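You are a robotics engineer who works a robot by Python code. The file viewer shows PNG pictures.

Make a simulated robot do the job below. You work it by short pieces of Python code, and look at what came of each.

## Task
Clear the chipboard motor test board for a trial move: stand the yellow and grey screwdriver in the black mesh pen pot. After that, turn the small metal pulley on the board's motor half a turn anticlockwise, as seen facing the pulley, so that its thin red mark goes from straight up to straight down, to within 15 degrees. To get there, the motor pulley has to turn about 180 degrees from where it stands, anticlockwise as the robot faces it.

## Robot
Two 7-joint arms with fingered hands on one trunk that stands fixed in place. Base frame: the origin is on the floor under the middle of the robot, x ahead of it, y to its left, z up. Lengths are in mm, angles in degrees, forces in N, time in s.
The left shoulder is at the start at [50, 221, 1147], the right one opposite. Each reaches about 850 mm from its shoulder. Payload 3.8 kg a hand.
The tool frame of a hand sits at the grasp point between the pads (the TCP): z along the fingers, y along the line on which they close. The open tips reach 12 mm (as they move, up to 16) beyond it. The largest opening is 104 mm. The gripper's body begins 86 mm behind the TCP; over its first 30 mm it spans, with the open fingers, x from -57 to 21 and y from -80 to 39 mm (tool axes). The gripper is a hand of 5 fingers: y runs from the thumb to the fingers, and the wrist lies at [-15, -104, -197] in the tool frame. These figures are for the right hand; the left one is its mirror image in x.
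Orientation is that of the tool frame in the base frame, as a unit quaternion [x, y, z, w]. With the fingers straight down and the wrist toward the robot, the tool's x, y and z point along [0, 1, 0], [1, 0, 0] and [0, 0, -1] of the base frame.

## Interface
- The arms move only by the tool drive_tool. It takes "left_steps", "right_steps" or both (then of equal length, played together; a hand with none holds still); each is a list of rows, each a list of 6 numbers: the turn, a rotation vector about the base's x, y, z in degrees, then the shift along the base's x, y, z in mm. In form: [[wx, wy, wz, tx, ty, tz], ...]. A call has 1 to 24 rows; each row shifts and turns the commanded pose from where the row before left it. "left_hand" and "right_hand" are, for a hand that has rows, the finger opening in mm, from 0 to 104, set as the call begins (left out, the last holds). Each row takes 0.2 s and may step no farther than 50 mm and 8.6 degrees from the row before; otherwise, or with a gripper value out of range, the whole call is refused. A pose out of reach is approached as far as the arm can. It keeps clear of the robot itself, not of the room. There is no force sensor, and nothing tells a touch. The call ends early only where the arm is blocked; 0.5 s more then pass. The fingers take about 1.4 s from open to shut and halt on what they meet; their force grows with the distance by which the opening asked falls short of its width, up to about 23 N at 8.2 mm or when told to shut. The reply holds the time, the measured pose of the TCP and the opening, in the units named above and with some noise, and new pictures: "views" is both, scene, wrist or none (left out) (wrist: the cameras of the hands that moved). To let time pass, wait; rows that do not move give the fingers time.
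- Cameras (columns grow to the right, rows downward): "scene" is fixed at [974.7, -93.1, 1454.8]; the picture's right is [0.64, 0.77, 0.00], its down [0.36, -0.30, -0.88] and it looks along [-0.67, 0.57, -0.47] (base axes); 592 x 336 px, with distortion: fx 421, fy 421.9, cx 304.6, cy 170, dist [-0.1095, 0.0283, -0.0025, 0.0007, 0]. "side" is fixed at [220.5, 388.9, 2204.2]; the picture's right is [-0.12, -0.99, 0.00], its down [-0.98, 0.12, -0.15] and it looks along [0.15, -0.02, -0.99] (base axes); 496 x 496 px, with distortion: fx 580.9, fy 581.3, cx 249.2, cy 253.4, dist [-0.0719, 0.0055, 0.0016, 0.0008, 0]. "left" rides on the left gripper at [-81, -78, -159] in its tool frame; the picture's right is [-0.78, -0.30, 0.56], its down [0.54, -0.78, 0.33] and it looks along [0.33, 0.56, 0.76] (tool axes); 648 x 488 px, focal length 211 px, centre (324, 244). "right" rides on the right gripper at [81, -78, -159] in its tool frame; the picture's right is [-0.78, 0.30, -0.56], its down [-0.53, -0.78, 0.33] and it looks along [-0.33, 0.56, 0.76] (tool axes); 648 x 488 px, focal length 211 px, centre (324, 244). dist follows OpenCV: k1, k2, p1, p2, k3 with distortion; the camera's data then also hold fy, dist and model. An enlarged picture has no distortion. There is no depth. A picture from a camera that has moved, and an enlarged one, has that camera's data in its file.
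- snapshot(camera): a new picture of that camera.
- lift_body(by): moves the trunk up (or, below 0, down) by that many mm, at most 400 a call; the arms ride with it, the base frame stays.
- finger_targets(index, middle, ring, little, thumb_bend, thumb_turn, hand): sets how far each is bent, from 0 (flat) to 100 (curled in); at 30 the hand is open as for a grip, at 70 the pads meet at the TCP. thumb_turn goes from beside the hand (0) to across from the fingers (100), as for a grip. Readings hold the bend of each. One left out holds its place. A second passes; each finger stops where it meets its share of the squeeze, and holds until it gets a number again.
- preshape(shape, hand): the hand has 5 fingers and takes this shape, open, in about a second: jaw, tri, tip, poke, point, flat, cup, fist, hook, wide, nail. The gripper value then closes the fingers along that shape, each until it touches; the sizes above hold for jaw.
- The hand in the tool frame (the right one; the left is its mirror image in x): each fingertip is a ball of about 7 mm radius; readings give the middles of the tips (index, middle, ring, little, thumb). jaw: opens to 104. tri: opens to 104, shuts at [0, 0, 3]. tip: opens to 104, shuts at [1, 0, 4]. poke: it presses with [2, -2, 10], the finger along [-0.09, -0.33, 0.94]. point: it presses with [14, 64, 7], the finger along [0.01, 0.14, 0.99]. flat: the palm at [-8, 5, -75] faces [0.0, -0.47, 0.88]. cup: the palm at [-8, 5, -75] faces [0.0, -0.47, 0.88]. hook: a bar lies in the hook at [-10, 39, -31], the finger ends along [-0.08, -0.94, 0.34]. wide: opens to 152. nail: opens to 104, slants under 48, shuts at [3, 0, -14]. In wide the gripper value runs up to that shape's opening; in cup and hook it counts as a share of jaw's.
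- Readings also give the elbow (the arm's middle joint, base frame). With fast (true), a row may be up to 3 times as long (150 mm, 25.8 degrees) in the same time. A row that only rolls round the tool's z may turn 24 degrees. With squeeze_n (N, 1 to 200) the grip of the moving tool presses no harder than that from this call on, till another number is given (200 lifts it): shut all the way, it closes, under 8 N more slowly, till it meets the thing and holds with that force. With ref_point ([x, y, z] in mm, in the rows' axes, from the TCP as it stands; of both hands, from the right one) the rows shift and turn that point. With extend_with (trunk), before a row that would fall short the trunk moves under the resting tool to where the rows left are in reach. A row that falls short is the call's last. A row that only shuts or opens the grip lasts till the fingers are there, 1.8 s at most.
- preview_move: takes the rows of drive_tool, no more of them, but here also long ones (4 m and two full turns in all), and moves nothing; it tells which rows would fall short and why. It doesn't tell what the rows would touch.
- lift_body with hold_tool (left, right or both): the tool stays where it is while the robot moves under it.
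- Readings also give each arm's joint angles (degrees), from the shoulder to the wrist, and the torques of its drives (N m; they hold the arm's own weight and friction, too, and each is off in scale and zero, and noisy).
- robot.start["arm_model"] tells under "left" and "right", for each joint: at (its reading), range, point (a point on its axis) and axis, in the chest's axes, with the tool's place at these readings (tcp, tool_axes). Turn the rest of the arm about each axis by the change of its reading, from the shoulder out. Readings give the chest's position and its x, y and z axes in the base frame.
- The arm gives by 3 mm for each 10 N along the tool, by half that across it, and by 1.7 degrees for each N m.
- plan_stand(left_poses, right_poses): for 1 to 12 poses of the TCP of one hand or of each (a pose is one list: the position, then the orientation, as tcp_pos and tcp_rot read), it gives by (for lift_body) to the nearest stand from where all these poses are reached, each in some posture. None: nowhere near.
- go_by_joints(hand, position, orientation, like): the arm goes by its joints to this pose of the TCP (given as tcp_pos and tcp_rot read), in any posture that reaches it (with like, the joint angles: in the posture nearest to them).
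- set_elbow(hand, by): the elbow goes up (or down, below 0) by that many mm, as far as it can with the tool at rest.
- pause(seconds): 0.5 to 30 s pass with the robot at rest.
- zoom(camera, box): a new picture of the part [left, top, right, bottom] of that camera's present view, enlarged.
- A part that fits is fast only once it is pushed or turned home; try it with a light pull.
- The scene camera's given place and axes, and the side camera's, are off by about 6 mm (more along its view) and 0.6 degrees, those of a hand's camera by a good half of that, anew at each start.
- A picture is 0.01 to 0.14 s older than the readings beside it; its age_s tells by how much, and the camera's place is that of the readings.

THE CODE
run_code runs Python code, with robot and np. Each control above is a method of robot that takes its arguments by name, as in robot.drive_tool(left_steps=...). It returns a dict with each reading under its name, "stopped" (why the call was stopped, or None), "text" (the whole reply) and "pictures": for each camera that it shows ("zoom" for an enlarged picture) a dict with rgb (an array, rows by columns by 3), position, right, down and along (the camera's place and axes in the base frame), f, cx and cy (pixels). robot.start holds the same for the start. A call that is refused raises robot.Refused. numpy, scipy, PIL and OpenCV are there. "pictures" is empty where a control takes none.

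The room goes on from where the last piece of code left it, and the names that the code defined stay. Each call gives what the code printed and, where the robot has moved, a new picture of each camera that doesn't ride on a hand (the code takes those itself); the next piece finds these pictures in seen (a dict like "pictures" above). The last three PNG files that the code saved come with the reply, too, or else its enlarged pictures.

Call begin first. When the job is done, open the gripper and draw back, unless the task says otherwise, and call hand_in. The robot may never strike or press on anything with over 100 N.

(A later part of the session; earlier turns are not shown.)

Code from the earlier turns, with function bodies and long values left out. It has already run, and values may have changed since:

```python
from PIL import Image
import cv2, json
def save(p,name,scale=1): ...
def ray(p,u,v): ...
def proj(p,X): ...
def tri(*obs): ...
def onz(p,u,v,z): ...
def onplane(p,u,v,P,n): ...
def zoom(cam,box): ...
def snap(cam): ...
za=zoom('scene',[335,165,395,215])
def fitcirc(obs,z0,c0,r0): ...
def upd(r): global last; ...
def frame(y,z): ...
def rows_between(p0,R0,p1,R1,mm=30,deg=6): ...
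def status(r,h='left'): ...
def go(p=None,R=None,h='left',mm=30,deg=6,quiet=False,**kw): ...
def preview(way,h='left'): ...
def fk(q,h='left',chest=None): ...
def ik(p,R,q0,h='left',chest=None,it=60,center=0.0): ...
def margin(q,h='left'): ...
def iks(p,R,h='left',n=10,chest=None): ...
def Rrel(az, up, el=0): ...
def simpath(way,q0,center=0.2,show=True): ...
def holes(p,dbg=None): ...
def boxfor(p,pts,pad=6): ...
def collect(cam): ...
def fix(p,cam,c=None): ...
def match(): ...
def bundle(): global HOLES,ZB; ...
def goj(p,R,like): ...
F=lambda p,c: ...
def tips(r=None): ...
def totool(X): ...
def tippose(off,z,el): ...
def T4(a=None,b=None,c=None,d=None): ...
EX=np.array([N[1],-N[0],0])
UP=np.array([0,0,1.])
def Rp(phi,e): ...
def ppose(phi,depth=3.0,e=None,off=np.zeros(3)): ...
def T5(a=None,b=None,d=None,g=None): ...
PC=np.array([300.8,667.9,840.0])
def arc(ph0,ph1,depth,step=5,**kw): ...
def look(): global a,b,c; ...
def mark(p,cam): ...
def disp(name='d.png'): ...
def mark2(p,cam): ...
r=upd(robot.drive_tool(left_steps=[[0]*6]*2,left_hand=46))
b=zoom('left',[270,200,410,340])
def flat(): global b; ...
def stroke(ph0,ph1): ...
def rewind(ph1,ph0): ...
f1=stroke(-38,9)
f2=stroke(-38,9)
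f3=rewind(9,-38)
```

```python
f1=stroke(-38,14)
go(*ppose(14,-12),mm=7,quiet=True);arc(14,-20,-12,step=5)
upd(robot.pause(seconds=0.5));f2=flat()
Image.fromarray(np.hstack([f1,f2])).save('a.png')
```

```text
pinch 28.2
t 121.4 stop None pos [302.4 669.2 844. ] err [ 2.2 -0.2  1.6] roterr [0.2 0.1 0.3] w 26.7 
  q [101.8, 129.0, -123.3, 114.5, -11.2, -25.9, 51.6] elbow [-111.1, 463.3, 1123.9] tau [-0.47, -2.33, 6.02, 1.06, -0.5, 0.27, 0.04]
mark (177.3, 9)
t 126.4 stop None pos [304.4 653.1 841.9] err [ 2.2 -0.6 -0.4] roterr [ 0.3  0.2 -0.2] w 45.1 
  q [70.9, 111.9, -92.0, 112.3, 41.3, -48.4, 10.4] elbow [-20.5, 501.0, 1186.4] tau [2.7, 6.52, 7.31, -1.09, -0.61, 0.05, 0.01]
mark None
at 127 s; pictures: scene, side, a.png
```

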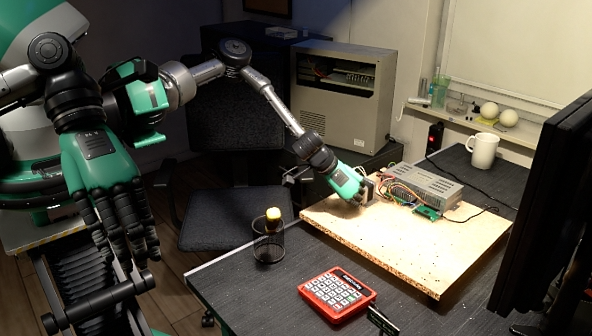

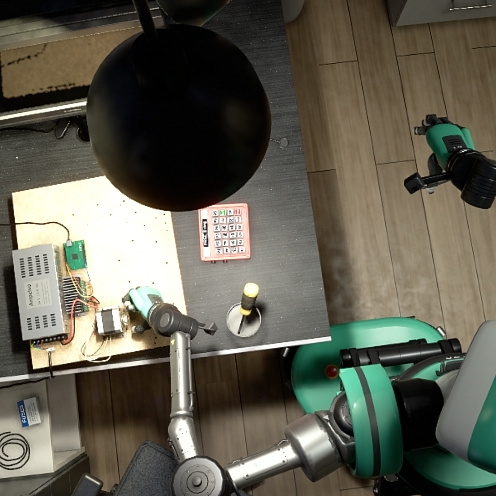

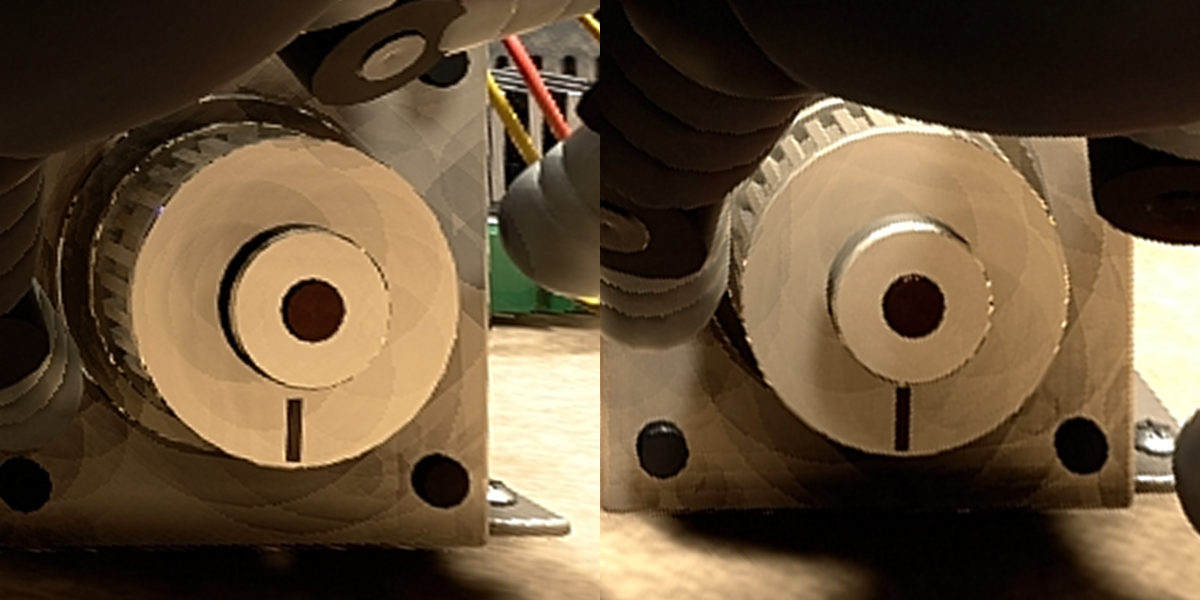

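```python
p,R=ppose(-20,-35);go(p+[0,0,10],R,mm=10)
go([330,600,1060],Rp(-25,50),mm=25)
r=upd(robot.preshape(shape='jaw',hand='left'))
r=upd(robot.drive_tool(left_steps=[[0]*6],left_hand=104,squeeze_n=200))
r=upd(robot.pause(seconds=3));print(r['left_width'],r['right_tcp_pos'])
a=zoom('scene',[335,165,395,215]);print('mark',mark(a,'scene'))
Image.fromarray(np.hstack([za['rgb'],a['rgb']]).astype(np.uint8)).save('a.png')
b=zoom('scene',[215,140,530,330]);save(b,'b.png',1.5)
disp('c.png')
```

```text
t 128.0 stop None pos [305.  631.8 853.1] err [2.  1.1 0.8] roterr [ 0.2 -0.1 -0. ] w 45.1 
  q [71.0, 112.9, -90.5, 117.0, 40.7, -52.1, 12.3] elbow [-26.7, 499.1, 1189.4] tau [3.07, 5.51, 6.77, -1.11, -0.75, 0.02, 0.04]
t 130.2 stop None pos [ 332.   600.2 1059.8] err [ 2.   0.2 -0.2] roterr [ 0.2 -0.1 -0.3] w 45.1 
  q [80.4, 109.0, -59.2, 115.6, 67.1, -87.7, -12.8] elbow [-15.2, 508.6, 1185.4] tau [3.68, 3.38, 8.22, -1.86, -0.93, 0.23, -0.01]
96.4 [512.3, 16.4, 1145.0]
mark None
at 135 s; pictures: scene, side, a.png, b.png, c.png
```

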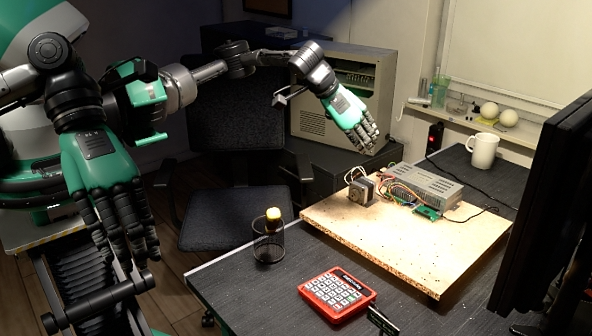

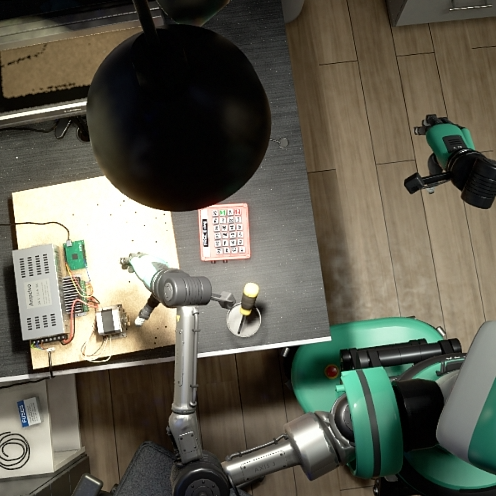

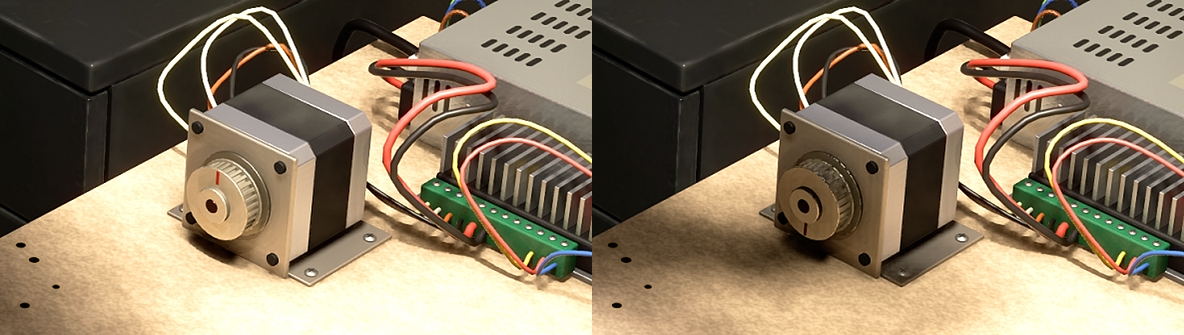

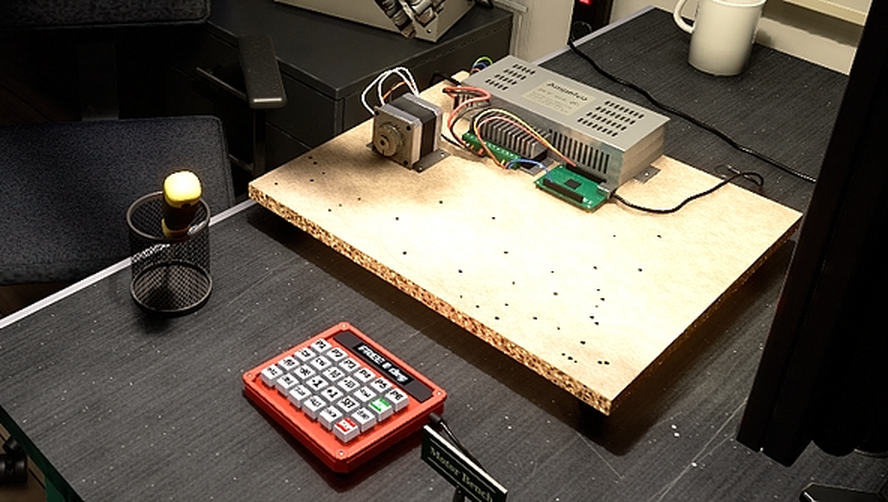

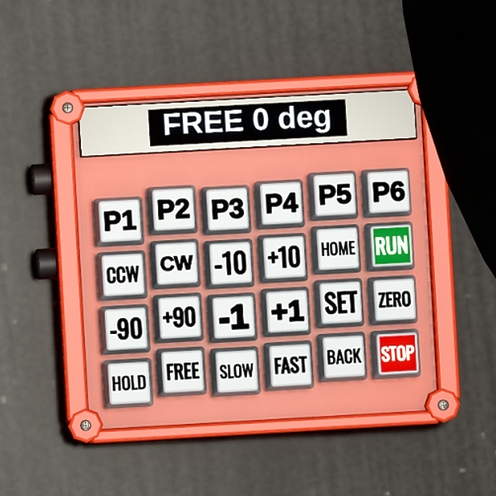

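Request:
hand_in()

```text
Handed in.
```

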